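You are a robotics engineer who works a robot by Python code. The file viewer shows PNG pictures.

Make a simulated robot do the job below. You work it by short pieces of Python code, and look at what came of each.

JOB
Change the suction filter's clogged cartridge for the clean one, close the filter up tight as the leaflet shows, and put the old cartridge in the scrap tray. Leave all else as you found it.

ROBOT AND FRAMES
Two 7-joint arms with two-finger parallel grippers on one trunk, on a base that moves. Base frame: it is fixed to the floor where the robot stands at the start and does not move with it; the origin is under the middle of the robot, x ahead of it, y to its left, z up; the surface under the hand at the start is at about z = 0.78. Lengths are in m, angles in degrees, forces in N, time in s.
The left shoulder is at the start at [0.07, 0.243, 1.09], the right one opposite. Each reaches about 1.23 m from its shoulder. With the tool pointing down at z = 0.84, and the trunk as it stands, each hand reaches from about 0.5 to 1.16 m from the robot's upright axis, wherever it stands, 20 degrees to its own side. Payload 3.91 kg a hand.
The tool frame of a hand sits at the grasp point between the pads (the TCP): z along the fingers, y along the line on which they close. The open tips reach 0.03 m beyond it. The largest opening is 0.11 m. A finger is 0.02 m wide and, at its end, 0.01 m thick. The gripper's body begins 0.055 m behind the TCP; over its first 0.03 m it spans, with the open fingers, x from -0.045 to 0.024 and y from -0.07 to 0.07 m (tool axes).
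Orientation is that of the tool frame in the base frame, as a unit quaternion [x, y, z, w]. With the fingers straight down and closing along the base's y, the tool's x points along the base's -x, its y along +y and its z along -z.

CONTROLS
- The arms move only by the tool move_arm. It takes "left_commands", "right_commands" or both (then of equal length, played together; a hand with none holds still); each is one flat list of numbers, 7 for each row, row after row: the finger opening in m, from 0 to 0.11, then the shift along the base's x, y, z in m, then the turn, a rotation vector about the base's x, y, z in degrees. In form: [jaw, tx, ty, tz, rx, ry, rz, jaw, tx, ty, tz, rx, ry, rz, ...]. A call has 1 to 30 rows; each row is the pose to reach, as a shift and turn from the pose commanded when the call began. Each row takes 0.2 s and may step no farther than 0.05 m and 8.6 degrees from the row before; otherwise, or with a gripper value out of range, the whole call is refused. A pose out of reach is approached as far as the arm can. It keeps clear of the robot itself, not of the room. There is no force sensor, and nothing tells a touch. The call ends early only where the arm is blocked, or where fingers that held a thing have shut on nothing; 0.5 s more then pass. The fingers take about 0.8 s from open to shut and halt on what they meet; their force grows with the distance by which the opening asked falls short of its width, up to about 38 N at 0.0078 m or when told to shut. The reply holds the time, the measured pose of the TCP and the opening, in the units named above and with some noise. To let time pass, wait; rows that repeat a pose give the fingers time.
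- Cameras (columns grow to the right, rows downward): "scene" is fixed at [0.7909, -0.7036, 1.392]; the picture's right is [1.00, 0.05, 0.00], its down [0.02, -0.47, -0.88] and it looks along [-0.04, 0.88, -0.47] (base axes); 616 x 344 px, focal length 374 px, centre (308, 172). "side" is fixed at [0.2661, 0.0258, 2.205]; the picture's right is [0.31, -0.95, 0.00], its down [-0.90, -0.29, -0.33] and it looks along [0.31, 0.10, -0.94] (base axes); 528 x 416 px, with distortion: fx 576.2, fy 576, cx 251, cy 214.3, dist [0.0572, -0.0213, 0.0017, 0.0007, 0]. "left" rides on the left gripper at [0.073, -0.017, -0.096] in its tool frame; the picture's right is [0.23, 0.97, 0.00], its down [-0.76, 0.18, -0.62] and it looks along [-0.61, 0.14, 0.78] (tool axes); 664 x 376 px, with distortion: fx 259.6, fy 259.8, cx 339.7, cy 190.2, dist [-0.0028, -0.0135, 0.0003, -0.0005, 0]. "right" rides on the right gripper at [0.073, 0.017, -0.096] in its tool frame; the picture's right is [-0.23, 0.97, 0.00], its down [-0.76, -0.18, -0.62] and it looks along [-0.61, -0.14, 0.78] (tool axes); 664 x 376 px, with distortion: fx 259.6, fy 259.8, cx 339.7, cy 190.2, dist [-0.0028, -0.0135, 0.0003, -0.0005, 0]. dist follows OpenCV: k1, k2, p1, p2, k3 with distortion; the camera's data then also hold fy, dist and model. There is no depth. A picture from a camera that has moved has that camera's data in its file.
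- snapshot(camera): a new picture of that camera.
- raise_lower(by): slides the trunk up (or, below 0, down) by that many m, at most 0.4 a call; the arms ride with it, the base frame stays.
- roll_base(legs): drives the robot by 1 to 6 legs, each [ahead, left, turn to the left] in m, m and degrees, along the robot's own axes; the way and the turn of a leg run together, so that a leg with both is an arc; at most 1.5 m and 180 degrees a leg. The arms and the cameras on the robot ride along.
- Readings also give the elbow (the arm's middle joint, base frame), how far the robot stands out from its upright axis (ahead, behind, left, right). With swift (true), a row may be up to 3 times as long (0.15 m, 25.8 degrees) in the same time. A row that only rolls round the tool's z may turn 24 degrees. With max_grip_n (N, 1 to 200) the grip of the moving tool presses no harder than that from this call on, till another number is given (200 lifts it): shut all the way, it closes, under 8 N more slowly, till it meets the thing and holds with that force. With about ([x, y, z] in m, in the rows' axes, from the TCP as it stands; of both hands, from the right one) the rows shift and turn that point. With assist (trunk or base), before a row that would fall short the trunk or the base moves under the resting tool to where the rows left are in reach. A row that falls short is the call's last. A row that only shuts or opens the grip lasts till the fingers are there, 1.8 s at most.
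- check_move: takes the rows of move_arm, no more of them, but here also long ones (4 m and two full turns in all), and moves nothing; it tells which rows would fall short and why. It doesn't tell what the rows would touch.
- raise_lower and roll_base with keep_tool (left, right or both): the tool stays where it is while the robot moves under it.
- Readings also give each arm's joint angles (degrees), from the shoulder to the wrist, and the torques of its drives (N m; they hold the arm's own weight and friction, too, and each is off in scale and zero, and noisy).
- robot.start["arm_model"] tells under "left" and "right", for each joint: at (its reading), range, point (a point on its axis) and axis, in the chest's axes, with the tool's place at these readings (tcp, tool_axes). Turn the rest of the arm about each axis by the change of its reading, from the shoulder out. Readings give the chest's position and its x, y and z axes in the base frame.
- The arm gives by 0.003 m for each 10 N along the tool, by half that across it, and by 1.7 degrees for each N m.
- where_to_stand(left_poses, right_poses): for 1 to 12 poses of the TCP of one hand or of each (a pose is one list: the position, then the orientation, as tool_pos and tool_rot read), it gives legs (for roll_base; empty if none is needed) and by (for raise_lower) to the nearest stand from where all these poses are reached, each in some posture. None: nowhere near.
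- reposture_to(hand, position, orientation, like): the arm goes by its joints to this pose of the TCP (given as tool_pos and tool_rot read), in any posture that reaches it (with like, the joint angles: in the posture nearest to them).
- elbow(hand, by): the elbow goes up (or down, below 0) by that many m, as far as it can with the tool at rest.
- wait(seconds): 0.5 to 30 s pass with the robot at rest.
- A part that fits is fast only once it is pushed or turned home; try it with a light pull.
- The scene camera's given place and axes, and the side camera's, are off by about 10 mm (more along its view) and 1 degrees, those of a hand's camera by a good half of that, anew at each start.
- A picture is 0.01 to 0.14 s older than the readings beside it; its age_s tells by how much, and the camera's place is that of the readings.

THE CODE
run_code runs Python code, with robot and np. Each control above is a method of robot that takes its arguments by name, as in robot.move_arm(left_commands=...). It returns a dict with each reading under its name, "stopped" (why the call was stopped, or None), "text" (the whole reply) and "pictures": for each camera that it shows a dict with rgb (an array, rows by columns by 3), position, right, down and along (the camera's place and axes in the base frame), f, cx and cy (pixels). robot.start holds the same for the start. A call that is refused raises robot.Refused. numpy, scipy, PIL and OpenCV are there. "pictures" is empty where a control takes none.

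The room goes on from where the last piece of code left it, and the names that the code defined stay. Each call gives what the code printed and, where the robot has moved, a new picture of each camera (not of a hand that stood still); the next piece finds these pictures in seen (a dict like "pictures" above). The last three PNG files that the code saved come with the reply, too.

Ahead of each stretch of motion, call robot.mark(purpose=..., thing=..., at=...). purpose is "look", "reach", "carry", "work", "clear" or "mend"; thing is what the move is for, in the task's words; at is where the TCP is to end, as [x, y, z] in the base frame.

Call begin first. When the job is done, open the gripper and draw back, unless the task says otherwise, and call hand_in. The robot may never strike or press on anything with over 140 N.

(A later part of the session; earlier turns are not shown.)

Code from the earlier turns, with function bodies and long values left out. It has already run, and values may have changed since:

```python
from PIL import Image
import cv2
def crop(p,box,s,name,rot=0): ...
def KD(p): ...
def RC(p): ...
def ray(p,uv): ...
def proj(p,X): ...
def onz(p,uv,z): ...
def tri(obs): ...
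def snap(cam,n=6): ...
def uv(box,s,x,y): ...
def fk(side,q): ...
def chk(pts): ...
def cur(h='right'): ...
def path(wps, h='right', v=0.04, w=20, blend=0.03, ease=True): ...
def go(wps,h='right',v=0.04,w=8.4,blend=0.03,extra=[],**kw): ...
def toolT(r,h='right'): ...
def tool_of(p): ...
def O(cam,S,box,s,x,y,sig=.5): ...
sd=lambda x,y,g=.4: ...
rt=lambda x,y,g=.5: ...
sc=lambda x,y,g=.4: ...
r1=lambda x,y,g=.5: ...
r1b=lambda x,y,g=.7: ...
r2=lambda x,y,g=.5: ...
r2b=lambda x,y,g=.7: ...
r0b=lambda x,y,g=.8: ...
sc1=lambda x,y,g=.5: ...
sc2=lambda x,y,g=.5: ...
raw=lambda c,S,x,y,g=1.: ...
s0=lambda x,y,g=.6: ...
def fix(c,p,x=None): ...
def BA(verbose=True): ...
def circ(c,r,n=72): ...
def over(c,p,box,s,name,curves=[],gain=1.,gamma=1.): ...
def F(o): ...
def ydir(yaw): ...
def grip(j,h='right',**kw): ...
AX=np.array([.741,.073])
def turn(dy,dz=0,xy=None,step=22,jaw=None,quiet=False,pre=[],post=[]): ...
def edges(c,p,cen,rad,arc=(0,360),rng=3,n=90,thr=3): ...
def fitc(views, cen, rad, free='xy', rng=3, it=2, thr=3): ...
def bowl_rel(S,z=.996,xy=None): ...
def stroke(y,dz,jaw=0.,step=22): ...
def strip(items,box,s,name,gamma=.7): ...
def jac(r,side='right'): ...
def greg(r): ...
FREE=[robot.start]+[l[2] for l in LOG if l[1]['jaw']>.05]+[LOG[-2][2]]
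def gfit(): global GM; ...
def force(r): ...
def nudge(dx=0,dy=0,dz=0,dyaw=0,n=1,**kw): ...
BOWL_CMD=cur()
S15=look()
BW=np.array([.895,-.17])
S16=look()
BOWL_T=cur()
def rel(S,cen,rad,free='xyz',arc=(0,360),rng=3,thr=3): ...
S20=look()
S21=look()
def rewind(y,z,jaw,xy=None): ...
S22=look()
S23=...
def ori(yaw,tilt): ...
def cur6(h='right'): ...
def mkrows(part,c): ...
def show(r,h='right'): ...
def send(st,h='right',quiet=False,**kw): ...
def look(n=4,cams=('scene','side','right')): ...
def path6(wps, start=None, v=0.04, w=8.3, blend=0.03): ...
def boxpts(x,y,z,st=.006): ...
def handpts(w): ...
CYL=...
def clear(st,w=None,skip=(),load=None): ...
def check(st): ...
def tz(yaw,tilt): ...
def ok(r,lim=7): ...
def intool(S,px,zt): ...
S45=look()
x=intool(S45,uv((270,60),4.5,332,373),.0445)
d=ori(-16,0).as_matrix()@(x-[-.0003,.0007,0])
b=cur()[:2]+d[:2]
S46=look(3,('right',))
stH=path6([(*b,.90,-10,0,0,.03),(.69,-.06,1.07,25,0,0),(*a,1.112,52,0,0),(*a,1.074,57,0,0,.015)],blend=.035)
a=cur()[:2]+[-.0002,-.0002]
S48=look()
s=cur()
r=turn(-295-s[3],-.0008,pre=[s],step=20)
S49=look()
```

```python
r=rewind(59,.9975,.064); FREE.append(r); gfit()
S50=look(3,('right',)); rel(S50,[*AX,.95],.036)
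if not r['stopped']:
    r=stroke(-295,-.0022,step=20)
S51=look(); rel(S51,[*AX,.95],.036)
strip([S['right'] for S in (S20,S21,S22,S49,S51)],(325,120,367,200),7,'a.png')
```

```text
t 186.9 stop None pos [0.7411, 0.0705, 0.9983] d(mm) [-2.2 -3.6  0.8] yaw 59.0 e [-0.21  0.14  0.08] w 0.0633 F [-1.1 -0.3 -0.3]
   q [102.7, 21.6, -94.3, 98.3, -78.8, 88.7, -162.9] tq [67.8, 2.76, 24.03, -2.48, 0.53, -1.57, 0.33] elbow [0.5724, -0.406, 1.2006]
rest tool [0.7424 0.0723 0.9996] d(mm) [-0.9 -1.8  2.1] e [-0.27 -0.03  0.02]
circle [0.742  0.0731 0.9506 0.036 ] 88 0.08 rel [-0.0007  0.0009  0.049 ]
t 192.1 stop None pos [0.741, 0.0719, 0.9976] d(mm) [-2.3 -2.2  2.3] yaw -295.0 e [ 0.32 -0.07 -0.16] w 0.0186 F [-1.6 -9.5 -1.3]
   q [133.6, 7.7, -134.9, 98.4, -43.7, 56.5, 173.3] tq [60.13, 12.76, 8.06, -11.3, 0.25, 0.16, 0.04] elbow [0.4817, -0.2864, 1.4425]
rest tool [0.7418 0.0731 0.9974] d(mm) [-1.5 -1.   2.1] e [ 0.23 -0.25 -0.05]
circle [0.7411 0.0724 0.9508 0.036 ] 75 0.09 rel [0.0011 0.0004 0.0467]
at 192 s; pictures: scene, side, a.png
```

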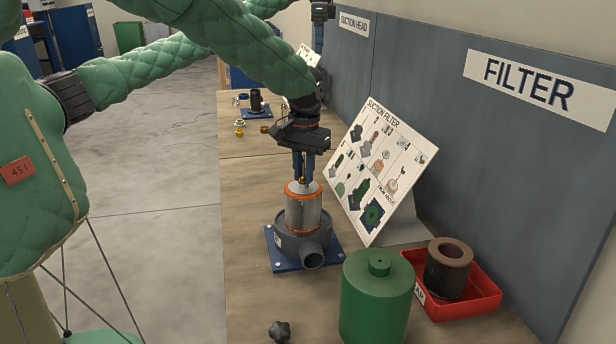

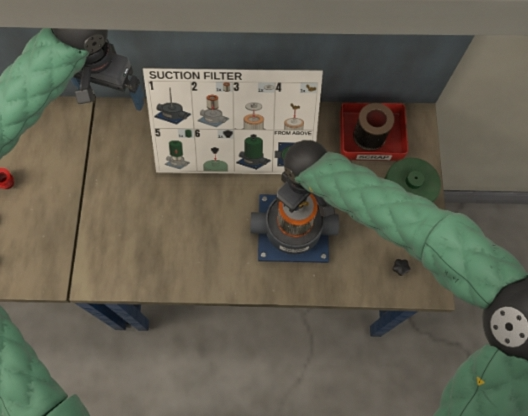

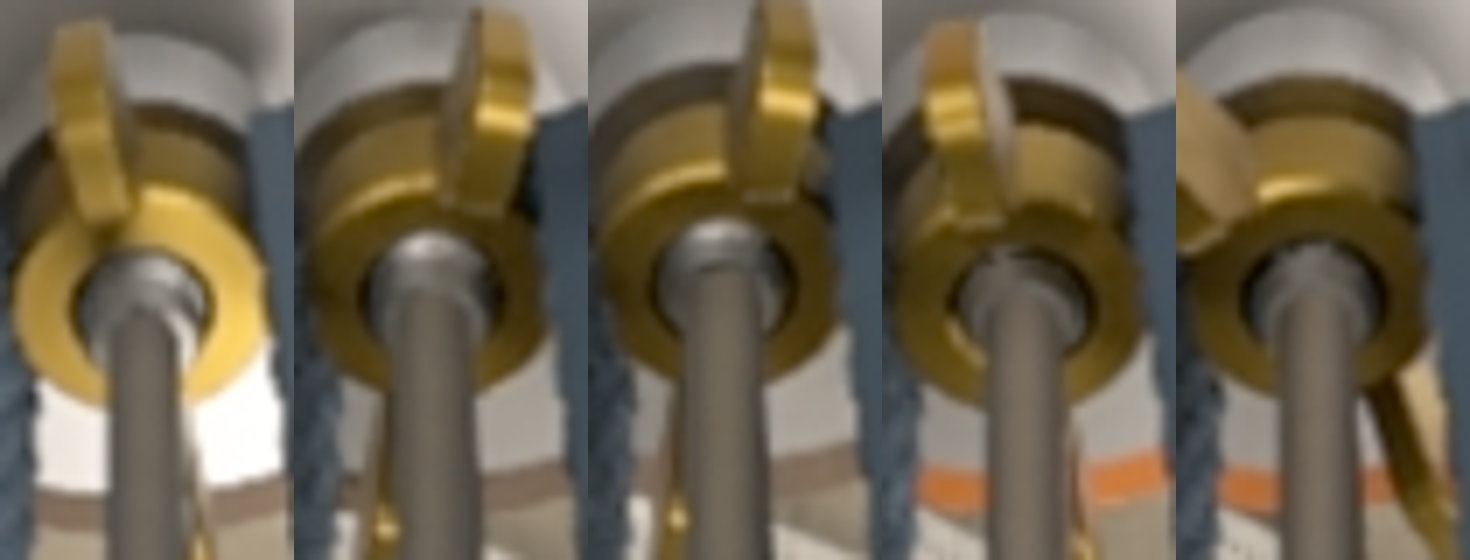

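```python
r=rewind(59,.9963,.064,xy=AX+[.0026,.0013]); FREE.append(r); gfit()
S52=look(3,('right',)); rel(S52,[*AX,.95],.036)
T7=np.mean([q['right_joint torques'][6] for q in FREE]); print('j7 zero',T7,np.std([q['right_joint torques'][6] for q in FREE]))
t7=lambda r:r['right_joint torques'][6]-T7
r=stroke(-100,-.001,step=18)
while abs(t7(r))<.25 and not r['stopped'] and r['right_grip_width']<.0205 and cur()[3]>-285:
    r=turn(-32,-.00012,step=10)
S53=look(); rel(S53,[*AX,.95],.036)
strip([S['right'] for S in (S20,S21,S52,S53)],(315,115,375,215),6,'a.png')
```

```text
t 196.7 stop None pos [0.7415, 0.0706, 0.9983] d(mm) [-2.1 -3.7  2. ] yaw 59.0 e [0.14 0.21 0.18] w 0.0637 F [-1.1 -1.1 -0.6]
   q [102.6, 21.7, -94.2, 98.2, -78.6, 88.6, -163.2] tq [68.47, 2.88, 22.77, -2.48, 0.5, -1.54, 0.24] elbow [0.5737, -0.4091, 1.199]
rest tool [0.7421 0.0745 0.9996] d(mm) [-1.5  0.2  3.3] e [0.01 0.22 0.24]
circle [0.7413 0.0751 0.9517 0.036 ] 88 0.11 rel [-0.0002  0.0008  0.048 ]
j7 zero 0.1567857142857143 0.08844100420330943
t 199.9 stop None pos [0.7426, 0.0735, 0.997] d(mm) [-1.  -0.8  1.7] yaw -100.0 e [ 0.16 -0.01 -0.07] w 0.0184 F [-0.5 -5.7 -1.3]
   q [112.7, 19.9, -107.1, 98.3, -70.2, 78.1, -6.8] tq [65.99, 6.41, 19.86, -6.26, 0.4, -0.76, 0.19] elbow [0.5564, -0.3902, 1.2802]
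t 201.2 stop None pos [0.7428, 0.0734, 0.9968] d(mm) [-0.8 -0.9  1.6] yaw -132.0 e [ 0.09 -0.21  0.05] w 0.0184 F [-6.2 -6.6  3.1]
   q [115.4, 19.1, -110.5, 98.5, -68.0, 75.4, 24.3] tq [68.5, 5.65, 20.67, -5.13, 0.79, -0.84, 0.21] elbow [0.5484, -0.3873, 1.2996]
t 202.6 stop None pos [0.743, 0.073, 0.9967] d(mm) [-0.6 -1.3  1.6] yaw -164.0 e [ 0.15 -0.21 -0.26] w 0.0184 F [-4.5 -6.5  1.7]
   q [118.2, 18.0, -114.2, 98.5, -65.1, 72.5, 55.4] tq [66.96, 6.32, 19.08, -6.54, 0.71, -0.52, 0.2] elbow [0.5408, -0.3771, 1.325]
t 203.9 stop None pos [0.7417, 0.0717, 0.996] d(mm) [-1.9 -2.6  1.1] yaw -196.0 e [ 0.08 -0.24 -0.33] w 0.0184 F [ 1.2 -4.1  1.4]
   q [121.4, 16.4, -118.3, 98.4, -61.8, 69.3, 85.6] tq [66.36, 7.2, 17.95, -10.23, 0.45, -0.8, 0.18] elbow [0.5299, -0.3622, 1.3485]
t 205.1 stop None pos [0.7415, 0.0714, 0.9958] d(mm) [-2.1 -2.9  1. ] yaw -228.0 e [-0.09 -0.21  0.1 ] w 0.0184 F [ 1.5  0.8 -0.1]
   q [125.0, 14.3, -123.1, 98.3, -57.3, 65.7, 114.8] tq [64.68, 5.19, 17.3, -10.94, 0.48, -1.77, 0.03] elbow [0.5155, -0.3454, 1.3761]
t 206.5 stop None pos [0.7412, 0.0713, 0.9957] d(mm) [-2.4 -3.   1. ] yaw -260.0 e [-0.15 -0.18 -0.02] w 0.0184 F [2.7 2.3 0.6]
   q [128.6, 11.9, -127.9, 98.3, -52.4, 62.0, 143.9] tq [63.55, 6.68, 16.91, -12.89, 0.41, -1.85, 0.16] elbow [0.5035, -0.3261, 1.4059]
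t 207.8 stop None pos [0.7423, 0.0724, 0.9967] d(mm) [-1.3 -1.9  2.1] yaw -292.0 e [-0.22  0.13 -0.17] w 0.0184 F [3.6 3.6 0. ]
   q [132.4, 8.6, -133.3, 98.3, -45.9, 58.0, 171.9] tq [62.21, 7.69, 14.42, -14.46, 0.48, -1.73, 0.25] elbow [0.4845, -0.2967, 1.4321]
rest tool [0.7421 0.0721 0.9961] d(mm) [-1.5 -2.2  1.5] e [-0.19 -0.03 -0.14]
circle [0.7418 0.0725 0.9507 0.036 ] 74 0.1 rel [-0.0004  0.0005  0.0454]
at 208 s; pictures: scene, side, a.png
```

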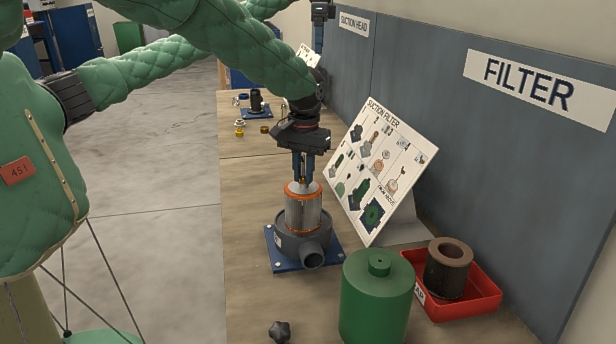

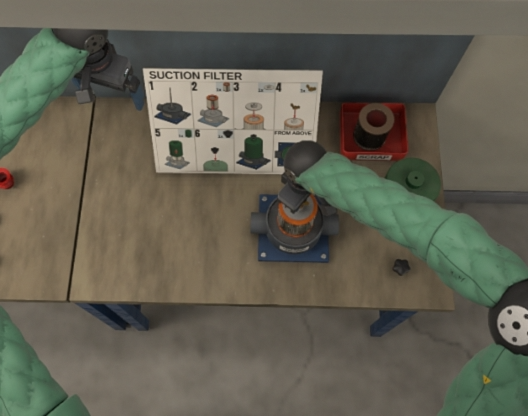

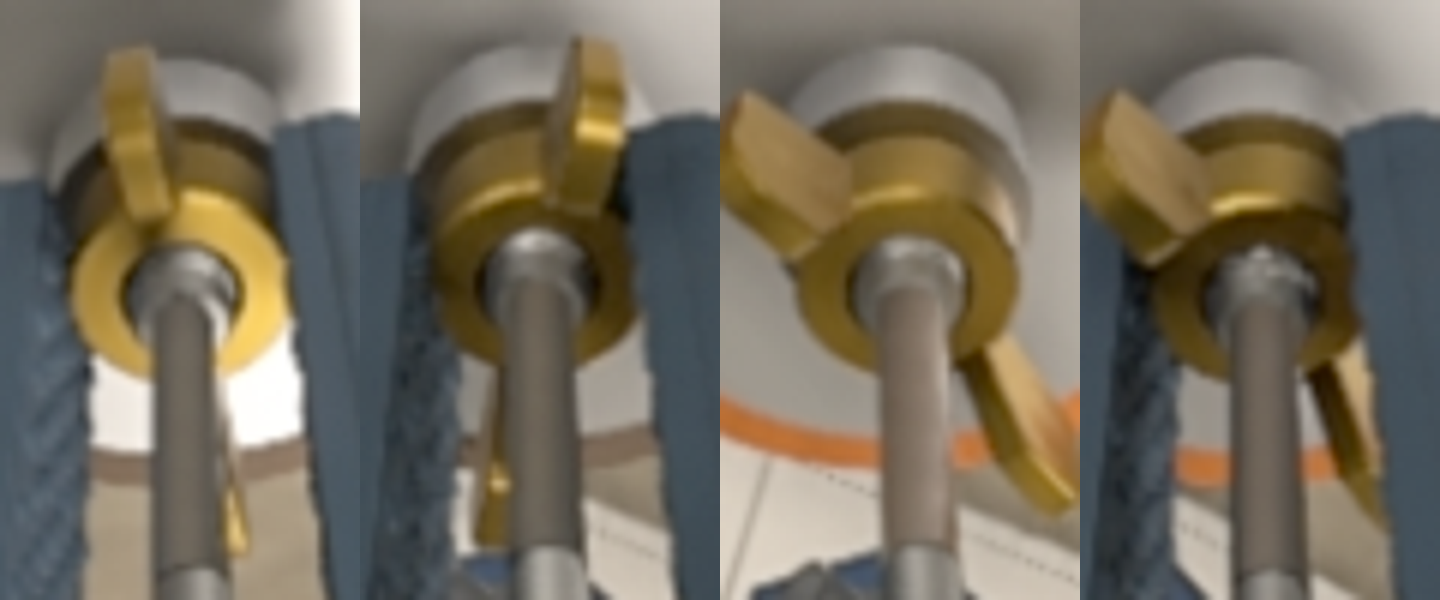

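```python
r=rewind(-112,.9950,.064,xy=AX+[.0026,.0013]); FREE.append(r); gfit()
S54=look(3,('right',)); rel(S54,[*AX,.95],.036)
r=stroke(-142,-.0001,step=10)
while abs(t7(r))<.25 and not r['stopped'] and r['right_grip_width']<.0195 and cur()[3]>-270:
    r=turn(-24,-.0001,step=10)
S55=look(); rel(S55,[*AX,.95],.036)
strip([S['right'] for S in (S20,S53,S55)],(305,110,385,220),6,'a.png')
```

```text
t 210.9 stop None pos [0.742, 0.072, 0.9972] d(mm) [-1.6 -2.3  2.2] yaw -112.0 e [-0.13  0.19  0.4 ] w 0.0637 F [-0.1 -0.1 -0.6]
   q [113.2, 19.7, -107.8, 98.2, -69.7, 78.0, 4.7] tq [66.42, 3.36, 21.73, -6.22, 0.55, -1.66, 0.23] elbow [0.5547, -0.3911, 1.2852]
rest tool [0.7411 0.0727 0.9967] d(mm) [-2.5 -1.6  1.7] e [-0.1   0.26  0.33]
circle [0.7413 0.0729 0.9505 0.036 ] 87 0.09 rel [0.0004 0.0004 0.0462]
t 212.7 stop None pos [0.7418, 0.0709, 0.9956] d(mm) [-1.8 -3.4  0.7] yaw -142.0 e [-0.22  0.29  0.07] w 0.0186 F [5.8 2.  0.5]
   q [115.9, 18.7, -111.4, 98.2, -67.0, 75.2, 33.9] tq [67.26, 4.32, 21.47, -10.15, 0.11, -2.18, 0.09] elbow [0.5477, -0.385, 1.305]
t 213.8 stop None pos [0.7417, 0.0712, 0.9956] d(mm) [-1.9 -3.1  0.8] yaw -166.0 e [-0.14  0.21  0.36] w 0.0186 F [7.3 2.1 1.8]
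   q [117.7, 18.0, -113.6, 98.2, -65.3, 73.3, 56.7] tq [67.42, 5.4, 21.81, -11.81, -0.09, -2.15, 0.45] elbow [0.5406, -0.3777, 1.3239]
rest tool [0.741  0.0732 0.9953] d(mm) [-2.6 -1.1  0.5] e [-0.12  0.32  0.51]
circle [0.7417 0.0721 0.9498 0.036 ] 75 0.1 rel [0.0006 0.0012 0.0455]
at 214 s; pictures: scene, right, side, a.png
```

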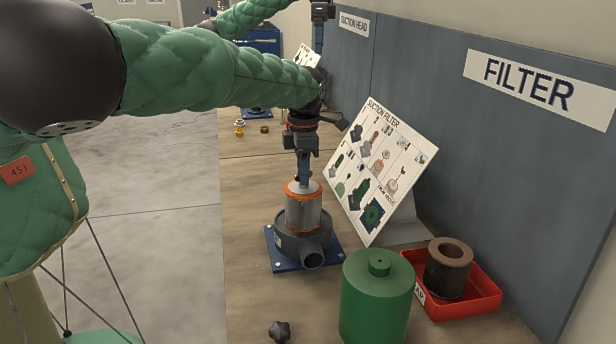

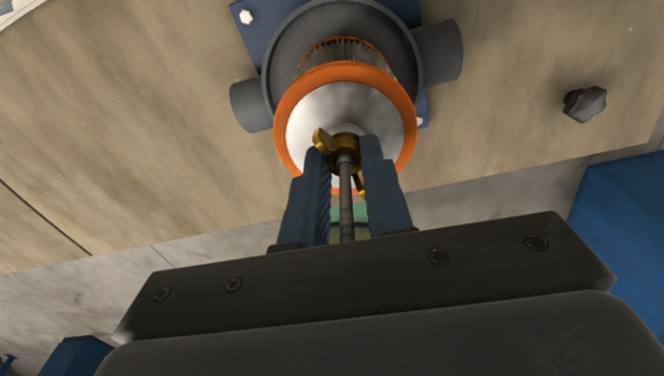

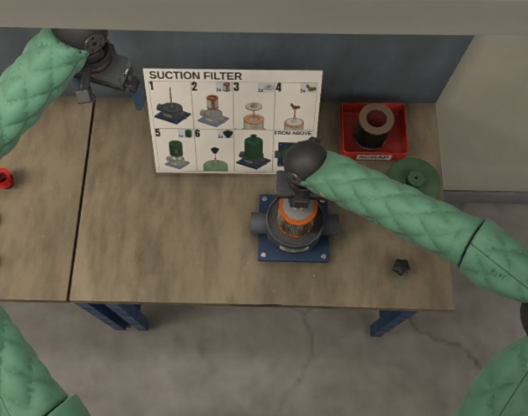

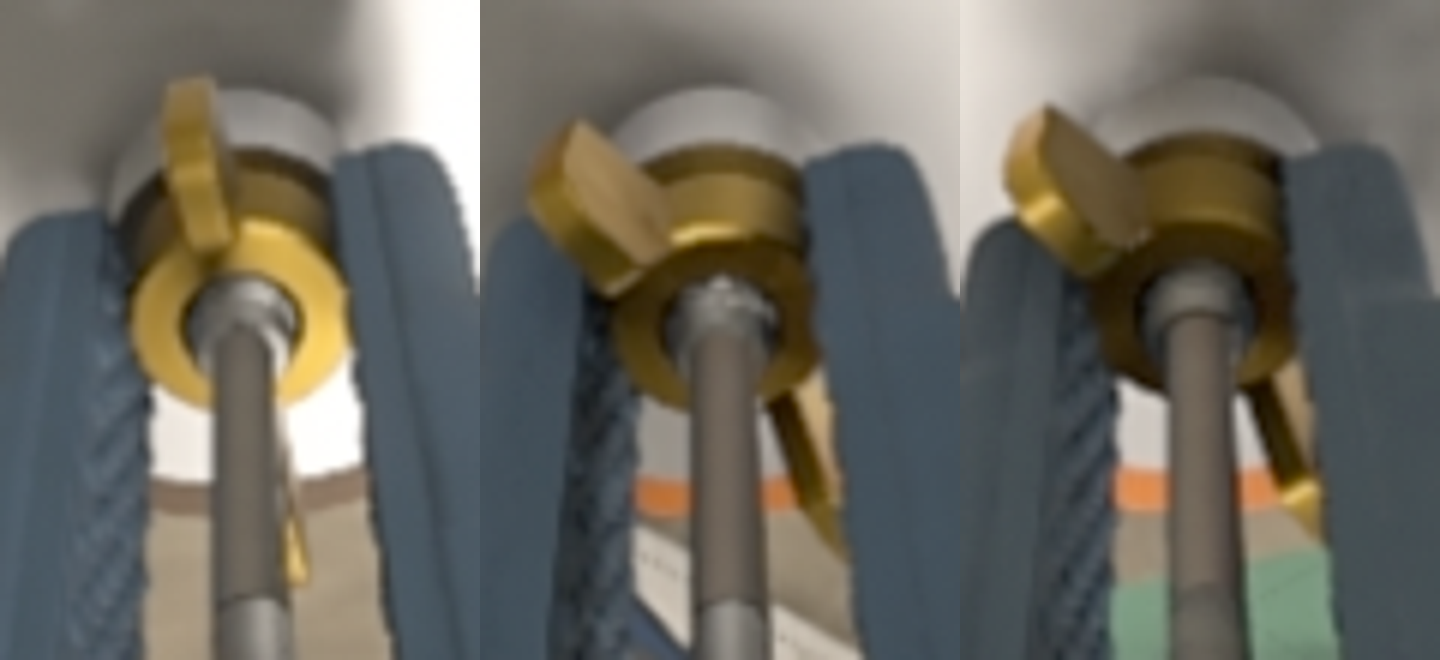

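```python
for i in range(8):
    r=nudge(dyaw=-8,n=2,dx=(-.0005 if i==0 else 0))
    if t7(r)>.55 or r['stopped'] or r['right_grip_width']>.0193: break
S56=look(); rel(S56,[*AX,.95],.036)
strip([S['right'] for S in (S20,S55,S56)],(305,110,385,220),6,'a.png')
```

```text
t 214.5 stop None pos [0.742, 0.0714, 0.9955] d(mm) [-1.1 -2.9  0.7] yaw -174.0 e [-0.13  0.34  1.  ] w 0.0186 F [5.5 0.6 1. ]
   q [118.6, 17.5, -114.9, 98.1, -64.1, 72.4, 63.7] tq [67.71, 5.01, 19.53, -11.17, 0.03, -1.96, 0.32] elbow [0.5378, -0.3707, 1.3283]
F [5.5 0.6 1. ]
t 215.3 stop None pos [0.7407, 0.0722, 0.9961] d(mm) [-2.4 -2.1  1.3] yaw -182.0 e [-0.11  0.12  0.62] w 0.0193 F [ 0.1 -4.9  1.8]
   q [119.4, 17.3, -115.8, 98.4, -63.7, 71.5, 71.7] tq [66.6, 7.39, 19.19, -9.15, 0.43, -1.22, 0.6] elbow [0.5356, -0.3704, 1.3356]
F [ 0.1 -4.9  1.8]
t 216.0 stop None pos [0.741, 0.0721, 0.9961] d(mm) [-2.1 -2.2  1.3] yaw -190.0 e [0.02 0.23 0.82] w 0.0196 F [-2.4 -2.8  0.3]
   q [120.0, 17.0, -116.7, 98.3, -62.8, 70.8, 79.1] tq [65.64, 5.18, 18.96, -7.6, 0.97, -0.84, 0.75] elbow [0.5348, -0.3691, 1.3395]
F [-2.4 -2.8  0.3]
rest tool [0.7425 0.073  0.9956] d(mm) [-0.6 -1.3  0.8] e [-0.05  0.21  0.88]
circle [0.7422 0.0717 0.9501 0.036 ] 77 0.15 rel [0.0001 0.0012 0.0455]
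at 216 s; pictures: scene, right, side, a.png
```

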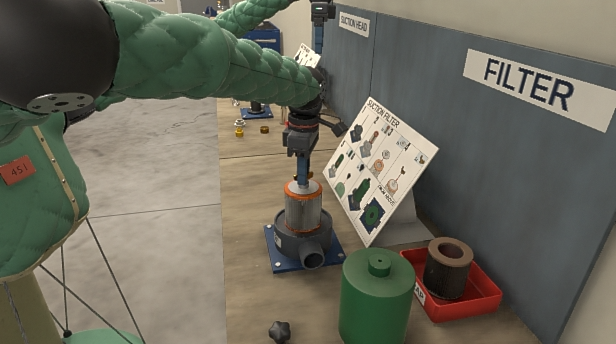

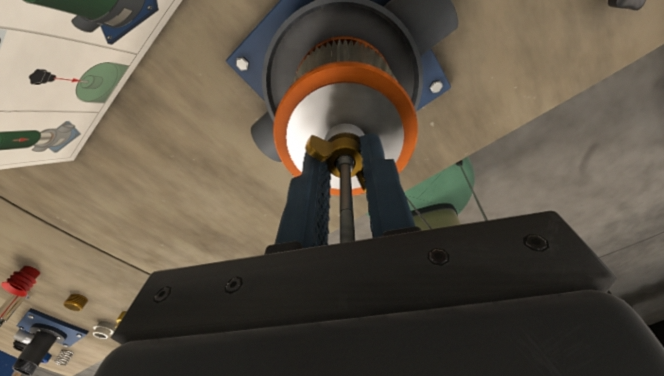

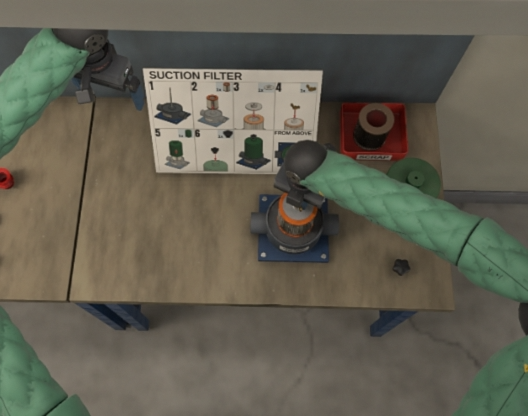

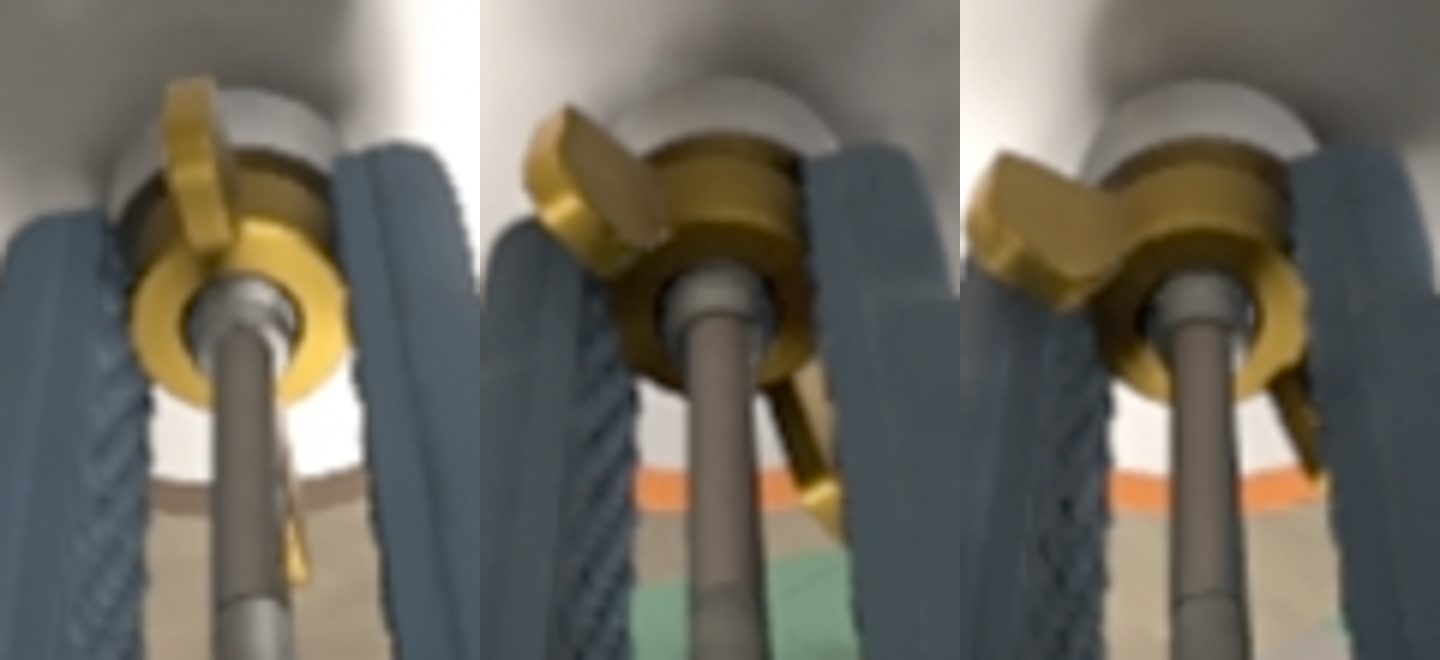

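```python
r=nudge(dyaw=-3,n=1)
S57=look(); rel(S57,[*AX,.95],.036)
def topview(S,z,half=.032,n=480,cen=None,cam='right'):
    cen=AX if cen is None else cen
    g=np.linspace(half,-half,n); X=np.stack([cen[0]+np.repeat(g,n),cen[1]+np.tile(g,n),np.full(n*n,z)],1)
    u=proj(fix(cam,S[cam]),X).reshape(n,n,2).astype(np.float32)
    return cv2.remap(((S[cam]['rgb']/255.)**.6*255).astype(np.uint8),u[...,0],u[...,1],cv2.INTER_CUBIC)
Image.fromarray(np.hstack([topview(S,.985) for S in (S55,S56,S57)])).save('b.png')
strip([S['right'] for S in (S55,S56,S57)],(295,110,385,220),5.5,'a.png')
strip([S['scene'] for S in (S55,S56,S57)],(283,160,323,200),12,'c.png')
```

```text
t 216.5 stop None pos [0.741, 0.0721, 0.9961] d(mm) [-2.1 -2.2  1.3] yaw -193.0 e [0.13 0.1  1.07] w 0.0197 F [-0.3 -3.9  2. ]
   q [120.2, 17.0, -117.0, 98.3, -62.6, 70.5, 81.5] tq [66.45, 6.96, 19.52, -9.19, 0.82, -1.04, 0.63] elbow [0.533, -0.3668, 1.3423]
F [-0.3 -3.9  2. ]
rest tool [0.7416 0.0732 0.9962] d(mm) [-1.5 -1.1  1.4] e [0.15 0.17 1.35]
circle [0.7413 0.0721 0.9507 0.036 ] 76 0.13 rel [0.0001 0.0012 0.0455]
at 216 s; pictures: scene, side, b.png, a.png, c.png
```

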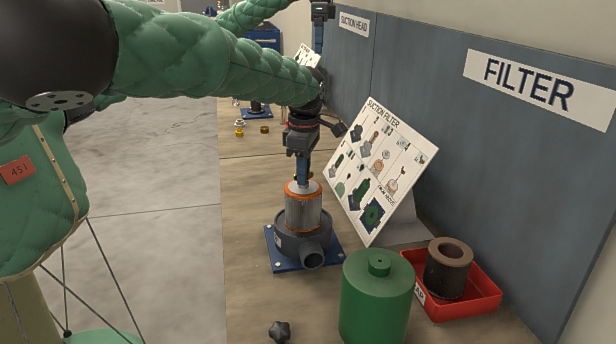

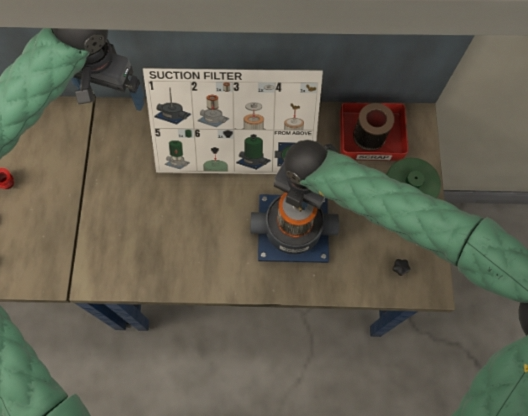

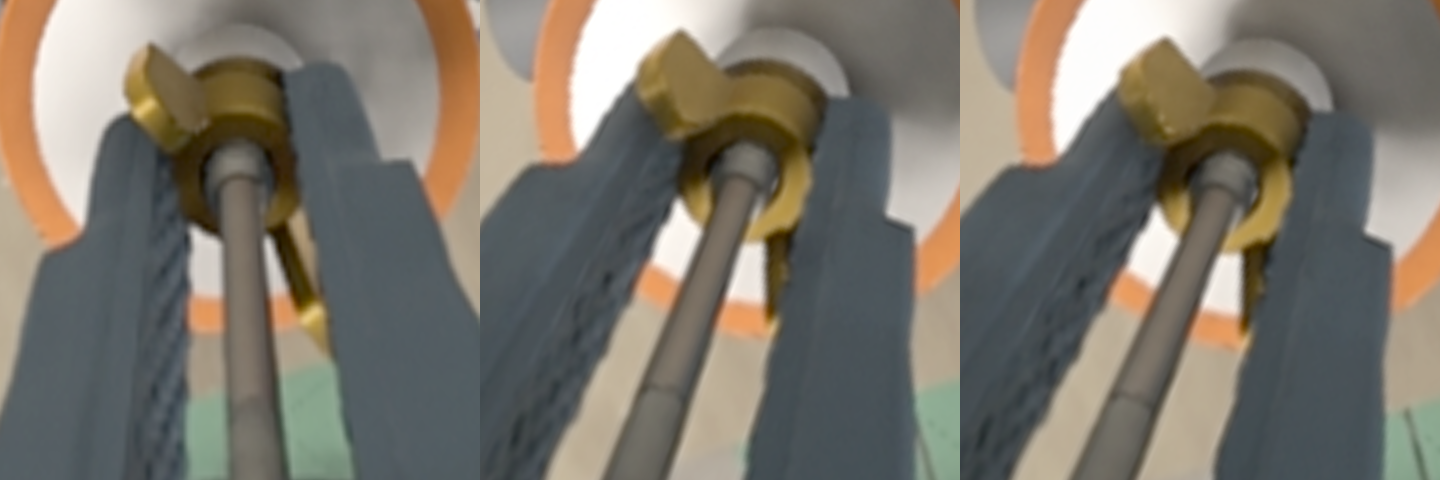

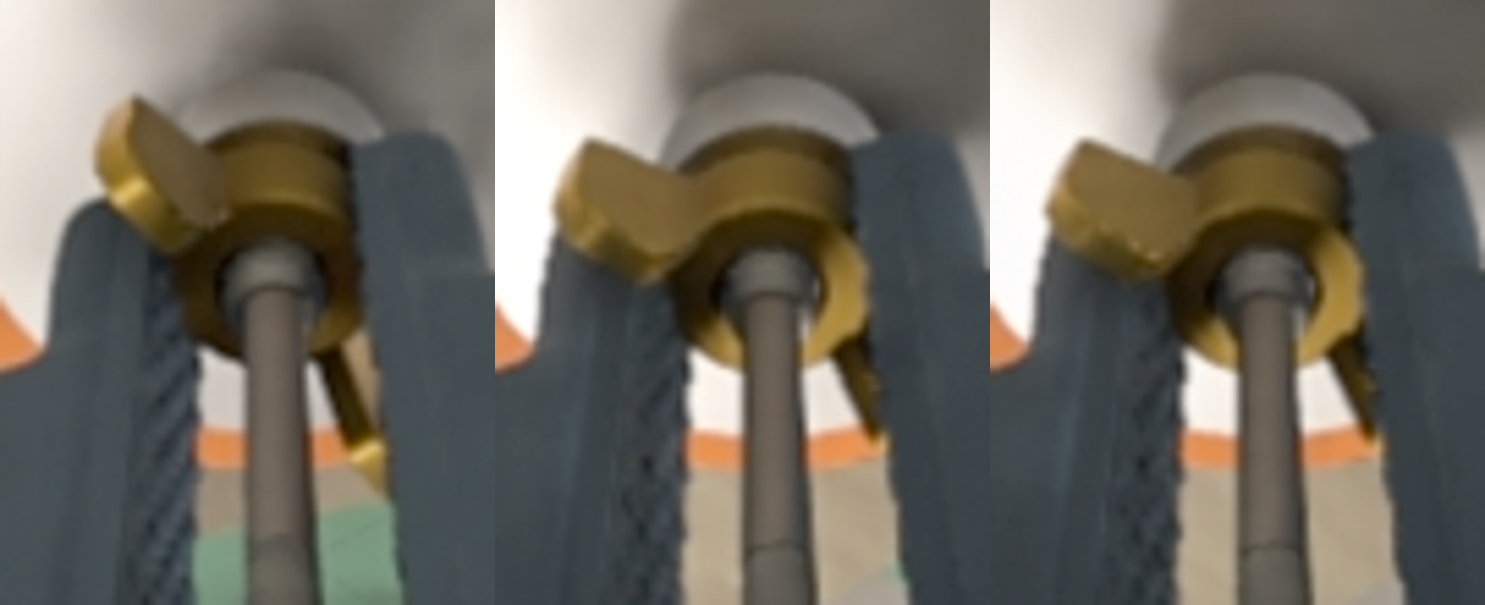

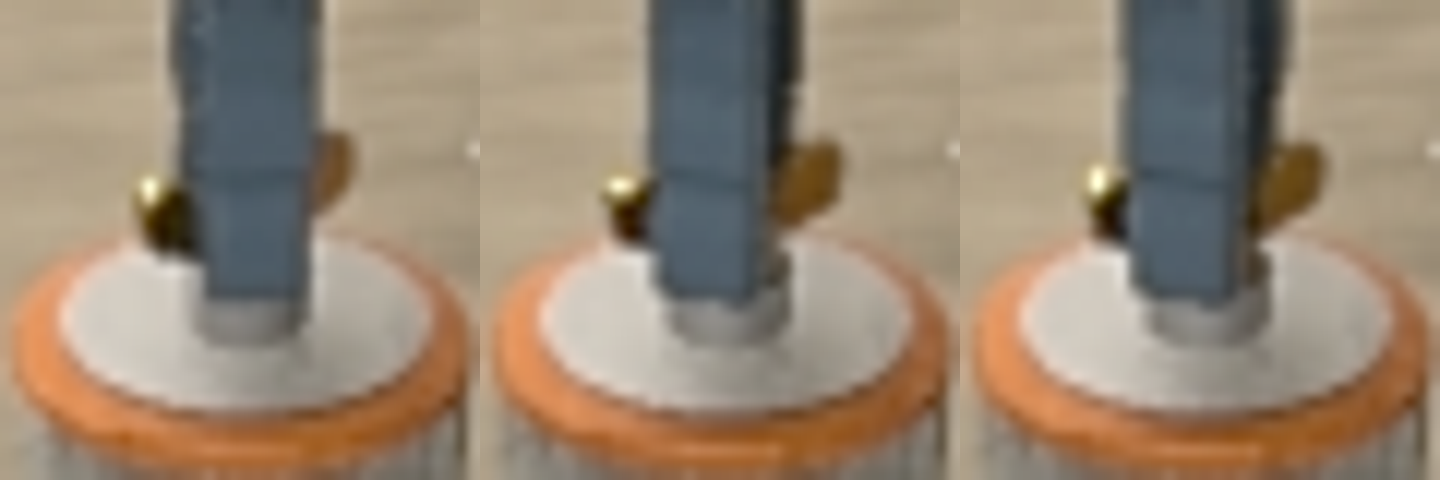

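```python
SS=[S57]
for i in range(6):
    r=nudge(dyaw=-4,n=1)
    SS.append(look(3,('right',)))
    if t7(r)>.95 or r['stopped'] or r['right_grip_width']>.0208: break
strip([S['right'] for S in (SS[0],SS[-2],SS[-1])],(295,110,385,220),5.5,'a.png')
```

```text
t 217.0 stop None pos [0.741, 0.0721, 0.9961] d(mm) [-2.1 -2.2  1.3] yaw -197.0 e [0.13 0.1  1.26] w 0.0195 F [ 0.8 -4.7  2.4]
   q [120.7, 16.8, -117.5, 98.5, -62.3, 69.9, 85.4] tq [66.52, 7.91, 19.21, -10.01, 0.73, -0.95, 0.85] elbow [0.5351, -0.3671, 1.3445]
F [ 0.8 -4.7  2.4]
rest tool [0.742  0.0734 0.9968] d(mm) [-1.1 -0.9  2. ] e [0.21 0.05 1.27]
t 217.5 stop None pos [0.741, 0.072, 0.9961] d(mm) [-2.1 -2.3  1.3] yaw -201.0 e [0.25 0.07 1.44] w 0.0195 F [ 1.2 -7.9  1.7]
   q [121.5, 16.5, -118.5, 98.4, -61.3, 69.0, 88.7] tq [66.09, 9.54, 17.02, -10.5, 0.23, -1.55, 1.01] elbow [0.5279, -0.3633, 1.3475]
F [ 1.2 -7.9  1.7]
rest tool [0.7408 0.0729 0.9962] d(mm) [-2.3 -1.4  1.4] e [ 0.18 -0.03  1.5 ]
t 217.9 stop None pos [0.741, 0.072, 0.9961] d(mm) [-2.1 -2.3  1.3] yaw -205.0 e [0.25 0.06 2.04] w 0.0196 F [ 0.1 -8.2  1.3]
   q [121.8, 16.3, -118.9, 98.4, -60.9, 68.7, 91.9] tq [65.59, 9.47, 16.74, -9.9, 0.49, -1.12, 1.04] elbow [0.5299, -0.3623, 1.3525]
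F [ 0.1 -8.2  1.3]
rest tool [0.7418 0.0743 0.9956] d(mm) [-1.3 -0.   0.8] e [ 0.32 -0.01  2.06]
t 218.3 stop None pos [0.741, 0.072, 0.9961] d(mm) [-2.1 -2.3  1.3] yaw -209.0 e [ 0.33 -0.09  2.18] w 0.02 F [-2.1 -7.1  1.5]
   q [122.3, 16.1, -119.4, 98.5, -60.5, 68.3, 95.5] tq [65.69, 8.13, 17.0, -8.9, 0.61, -1.09, 1.31] elbow [0.5304, -0.364, 1.3574]
F [-2.1 -7.1  1.5]
rest tool [0.7415 0.0731 0.9956] d(mm) [-1.6 -1.2  0.8] e [ 0.3  -0.05  2.3 ]
at 218 s; pictures: scene, right, side, a.png
```

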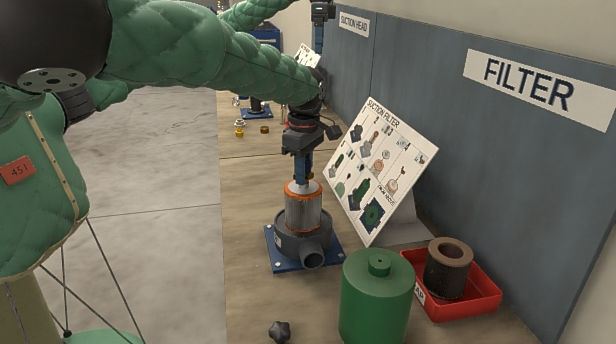

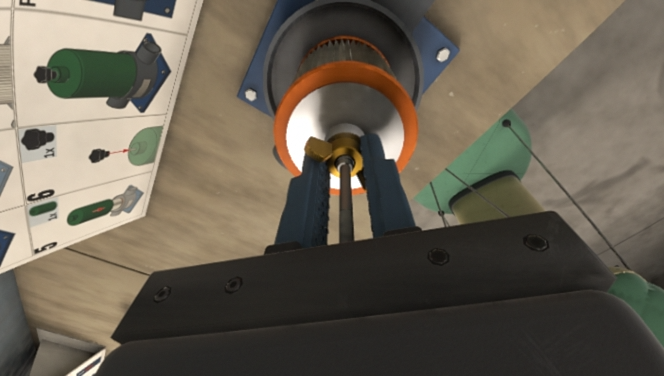

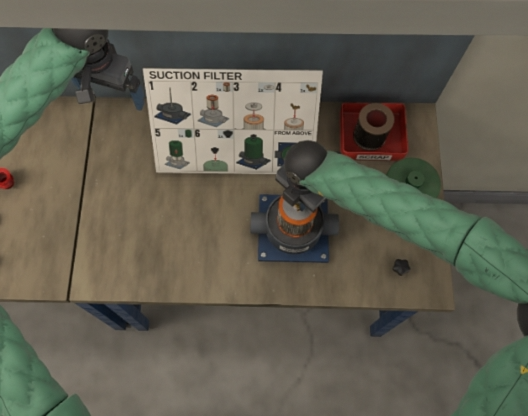

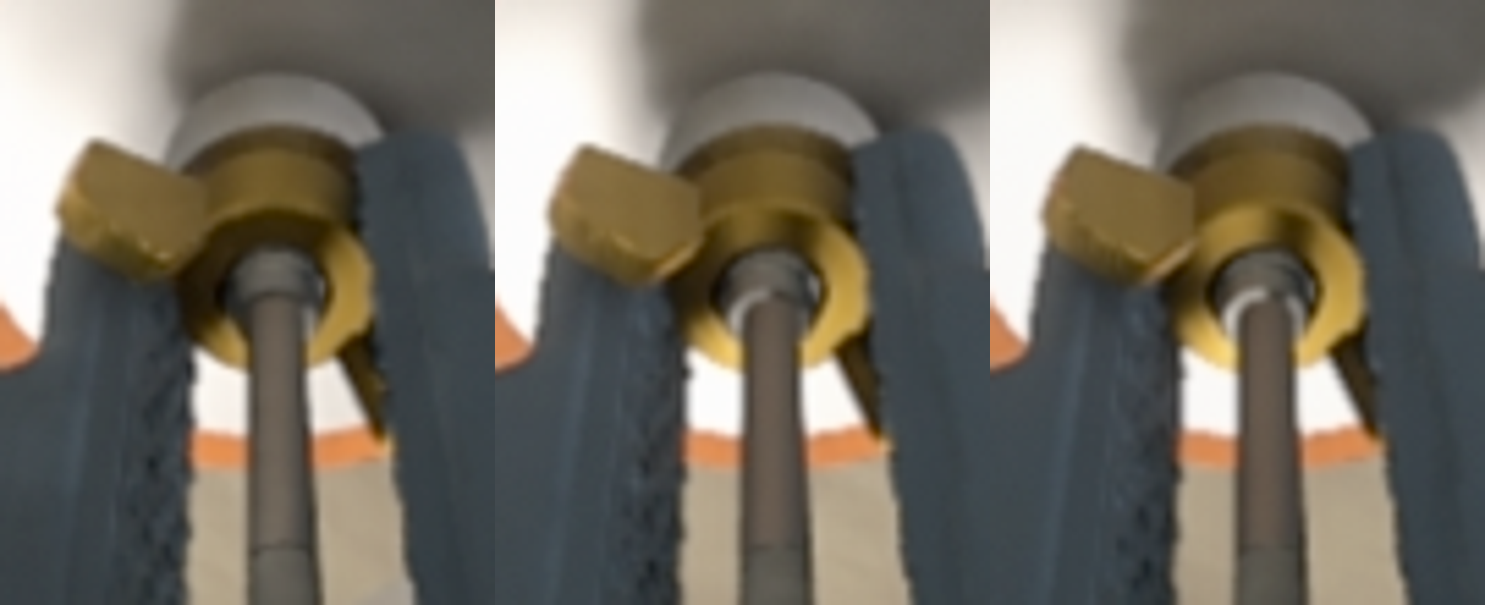

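```python
S58=look(4,('scene',))
robot.mark(purpose='clear',thing='wing nut',at=[*AX,1.09])
s=cur(); s[3]+=2; s[4]=.06; s[2]+=.0005
r=send([s])
S59=look(3,('right',))
a=cur()[:2]; b=BOWL_T[:2]
robot.mark(purpose='reach',thing='green bowl',at=[*BW,.962])
stI=path6([(*a,1.095,-200,.06,0,.03),(.82,-.05,1.09,-175,.06,0),(*b,1.02,-152,.06,0),(*b,.9605,-150,.06,0,.02)],blend=.035)
clear(stI)
r=send(stI); FREE.append(r); gfit()
S60=look(); bowl_rel(S60,.927,BW)
strip([S['scene'] for S in (S15,S58,S60)],(283,160,323,200),12,'c.png')
strip([S['side'] for S in (S16,S60)],(270,180,325,235),12,'b.png')
strip([S['right'] for S in (SS[-1],S59,S60)],(285,100,405,220),4,'a.png')
```

```text
t 219.2 stop None pos [0.7411, 0.0721, 0.9962] d(mm) [-2.  -2.2  0.9] yaw -207.0 e [ 0.    0.   -0.18] w 0.06 F [-0.6 -0.3  0.1]
   q [122.3, 15.9, -119.5, 98.4, -60.5, 68.6, 95.8] tq [65.03, 4.83, 18.8, -9.09, 0.55, -1.69, 0.19] elbow [0.5266, -0.3628, 1.3572]
rest tool [0.7413 0.073  0.9963] d(mm) [-1.8 -1.3  1. ] e [-0.04  0.04  0.06]
15 rows {('fing', 'rod'): (0.024, 0), ('fing', 'new'): (0.031, 0), ('body', 'rod'): (0.031, 0), ('fing', 'bboss'): (0.01, 14), ('fing', 'bowl'): (-0.001, 14)}
t 222.6 stop None pos [0.8949, -0.1715, 0.9618] d(mm) [-2.1 -2.5  1.3] yaw -150.0 e [ 0.08  0.14 -0.34] w 0.06 F [-1.8 -2.8 -0.3]
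   q [111.6, 32.4, -115.8, 84.6, -70.6, 78.2, 16.4] tq [70.15, -1.8, 21.24, -6.07, 0.44, -1.77, 0.13] elbow [0.5184, -0.5036, 1.2469]
rest tool [ 0.8954 -0.1702  0.9631] d(mm) [-1.6 -1.2  2.6] e [-0.    0.19 -0.22]
bowl [ 0.8946 -0.1713  0.9265  0.0625] 80 0.16 rel [-0.0011  0.0006  0.0367]
at 223 s; pictures: scene, right, side, c.png, b.png, a.png
```

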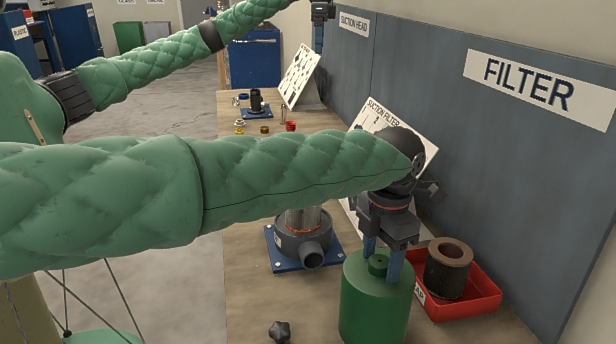

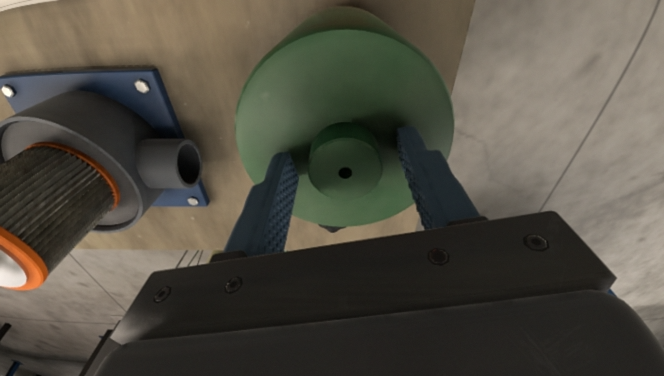

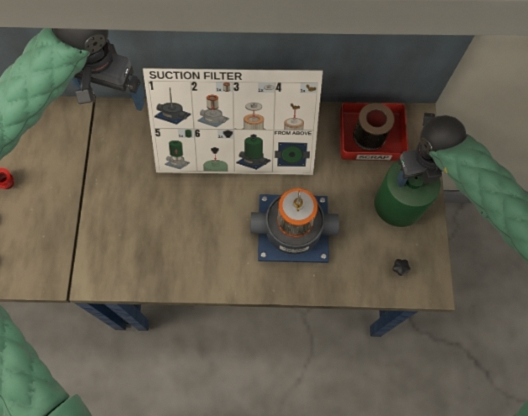

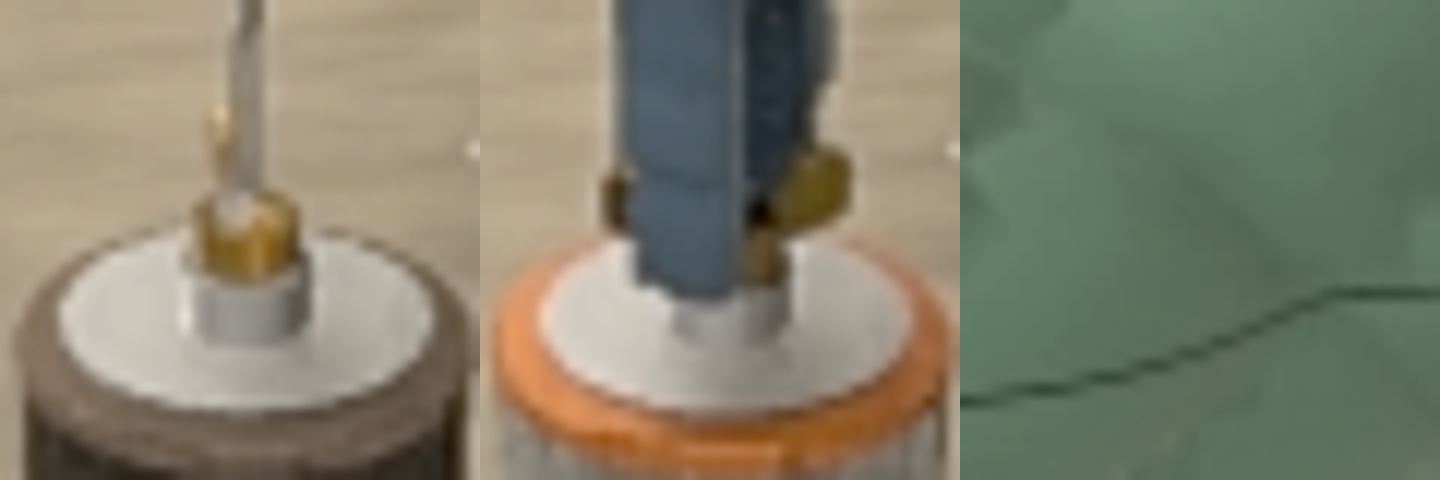

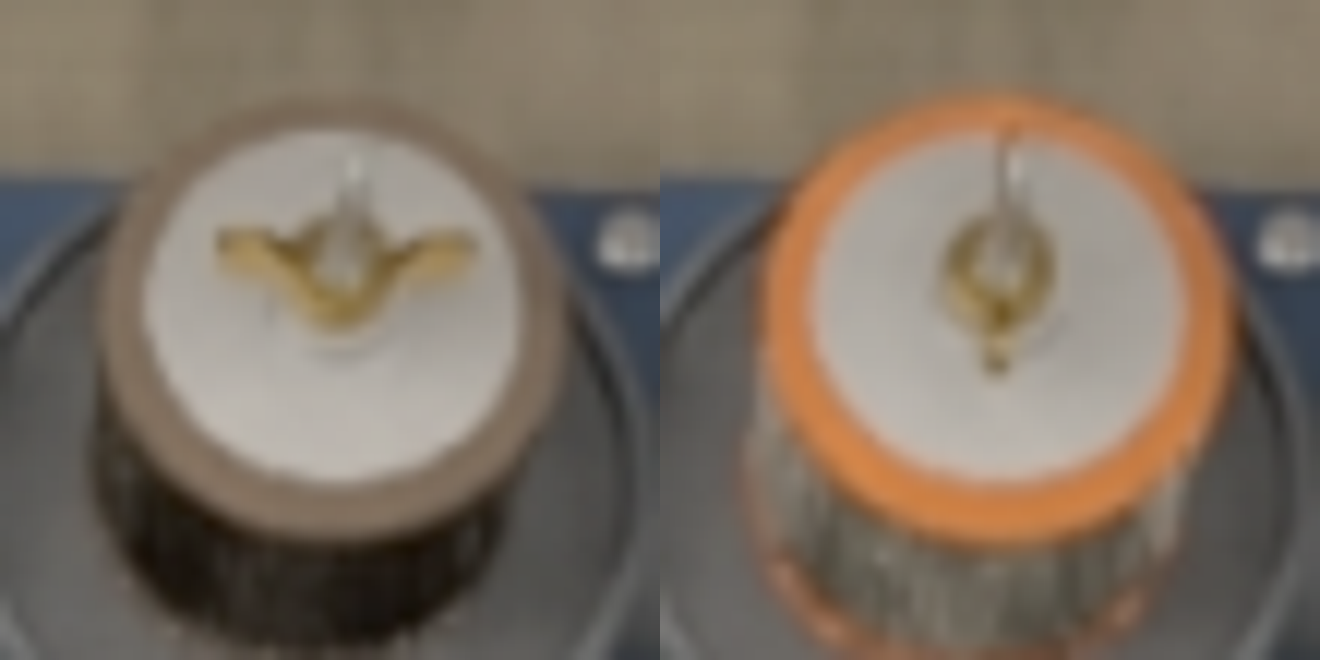

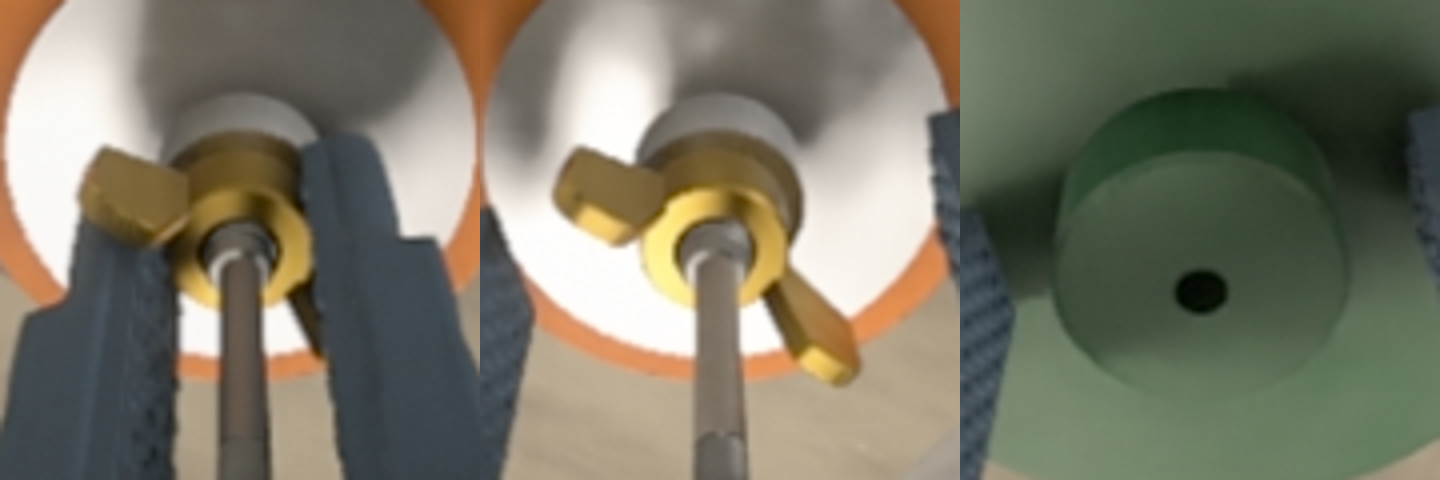

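```python
d=ori(-150,0).as_matrix()@(np.array([-.0011,.0006,.0367])-[-.0002,.0007,.0354])
s=cur(); s[:3]+=d; s[4]=.045; s2=s.copy(); s2[4]=0
r=send([s,s2])
S61=look(3,('right',)); bowl_rel(S61,.927,BW)
CYL.pop('bowl');CYL.pop('bboss')
LB=np.vstack([circ([0,0,z],.0625,48) for z in np.linspace(.036,.185,12)])
a=BOWL_CMD[:2]; b=cur()[:2]
stJ=path6([(*b,1.0,-150,0,0,.02),(*b,1.15,-143,0,0),(.825,-.06,1.258,-115,0,0),(*a,1.265,-88,0,0),(*a,1.21,-85,0,0,.025)],blend=.04)
clear(stJ,w=.039,load=LB)
if abs(r['right_grip_width']-.0388)<.002:
    robot.mark(purpose='carry',thing='green bowl onto the filter',at=[*AX,1.031])
    r=send(stJ)
    S62=look(); bowl_rel(S62,1.176)
    for S,z in ((S15,1.25),(S62,1.21)):
        print('top',fitc([('scene',S['scene'],(180,360))],[.7415,.073,z-.0335],.063,'xz'),'bot',fitc([('scene',S['scene'],(185,355))],[.7415,.073,z-.183],.0625,'xz'))
    strip([S15['right'],S62['right']],(220,0,480,240),2.7,'a.png')
```

```text
t 223.8 stop None pos [0.8946, -0.1726, 0.9611] d(mm) [-1.6 -3.2  1.9] yaw -150.0 e [-0.2   0.3  -0.34] w 0.0386 F [-2.2 -2.7 -1.2]
   q [111.4, 32.4, -115.8, 84.6, -70.7, 78.3, 16.4] tq [69.25, -1.63, 20.97, -5.72, 0.41, -1.77, 0.08] elbow [0.5184, -0.502, 1.2479]
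rest tool [ 0.8936 -0.17    0.961 ] d(mm) [-2.6 -0.6  1.8] e [-0.08  0.26 -0.17]
bowl [ 0.8948 -0.1702  0.927   0.0625] 80 0.5 rel [0.0011 0.0008 0.0339]
17 rows {('load', 'table'): (0.005, 0)}
t 227.8 stop None pos [0.7421, 0.0717, 1.211] d(mm) [-1.9 -2.5  1. ] yaw -85.0 e [-0.32 -0.01 -0.22] w 0.0386 F [1.5 2.  6. ]
   q [121.5, 19.0, -97.6, 88.9, -61.0, 93.6, -26.0] tq [67.82, 4.22, 23.23, -11.06, 0.53, -1.6, 0.14] elbow [0.519, -0.3837, 1.3574]
rest tool [0.7421 0.075  1.2119] d(mm) [-1.9  0.8  1.9] e [-0.29  0.11 -0.09]
bowl [0.7427 0.0745 1.1767 0.0625] 79 0.2 rel [-0.0004  0.0006  0.0352]
top (array([0.7411, 0.073 , 1.2162, 0.063 ]), 90, 0.33) bot (array([0.7413, 0.073 , 1.0664, 0.0625]), 90, 0.45)
top (array([0.7405, 0.073 , 1.177 , 0.063 ]), 90, 0.34) bot (array([0.7407, 0.073 , 1.0274, 0.0625]), 90, 0.26)
at 228 s; pictures: scene, right, side, a.png
```

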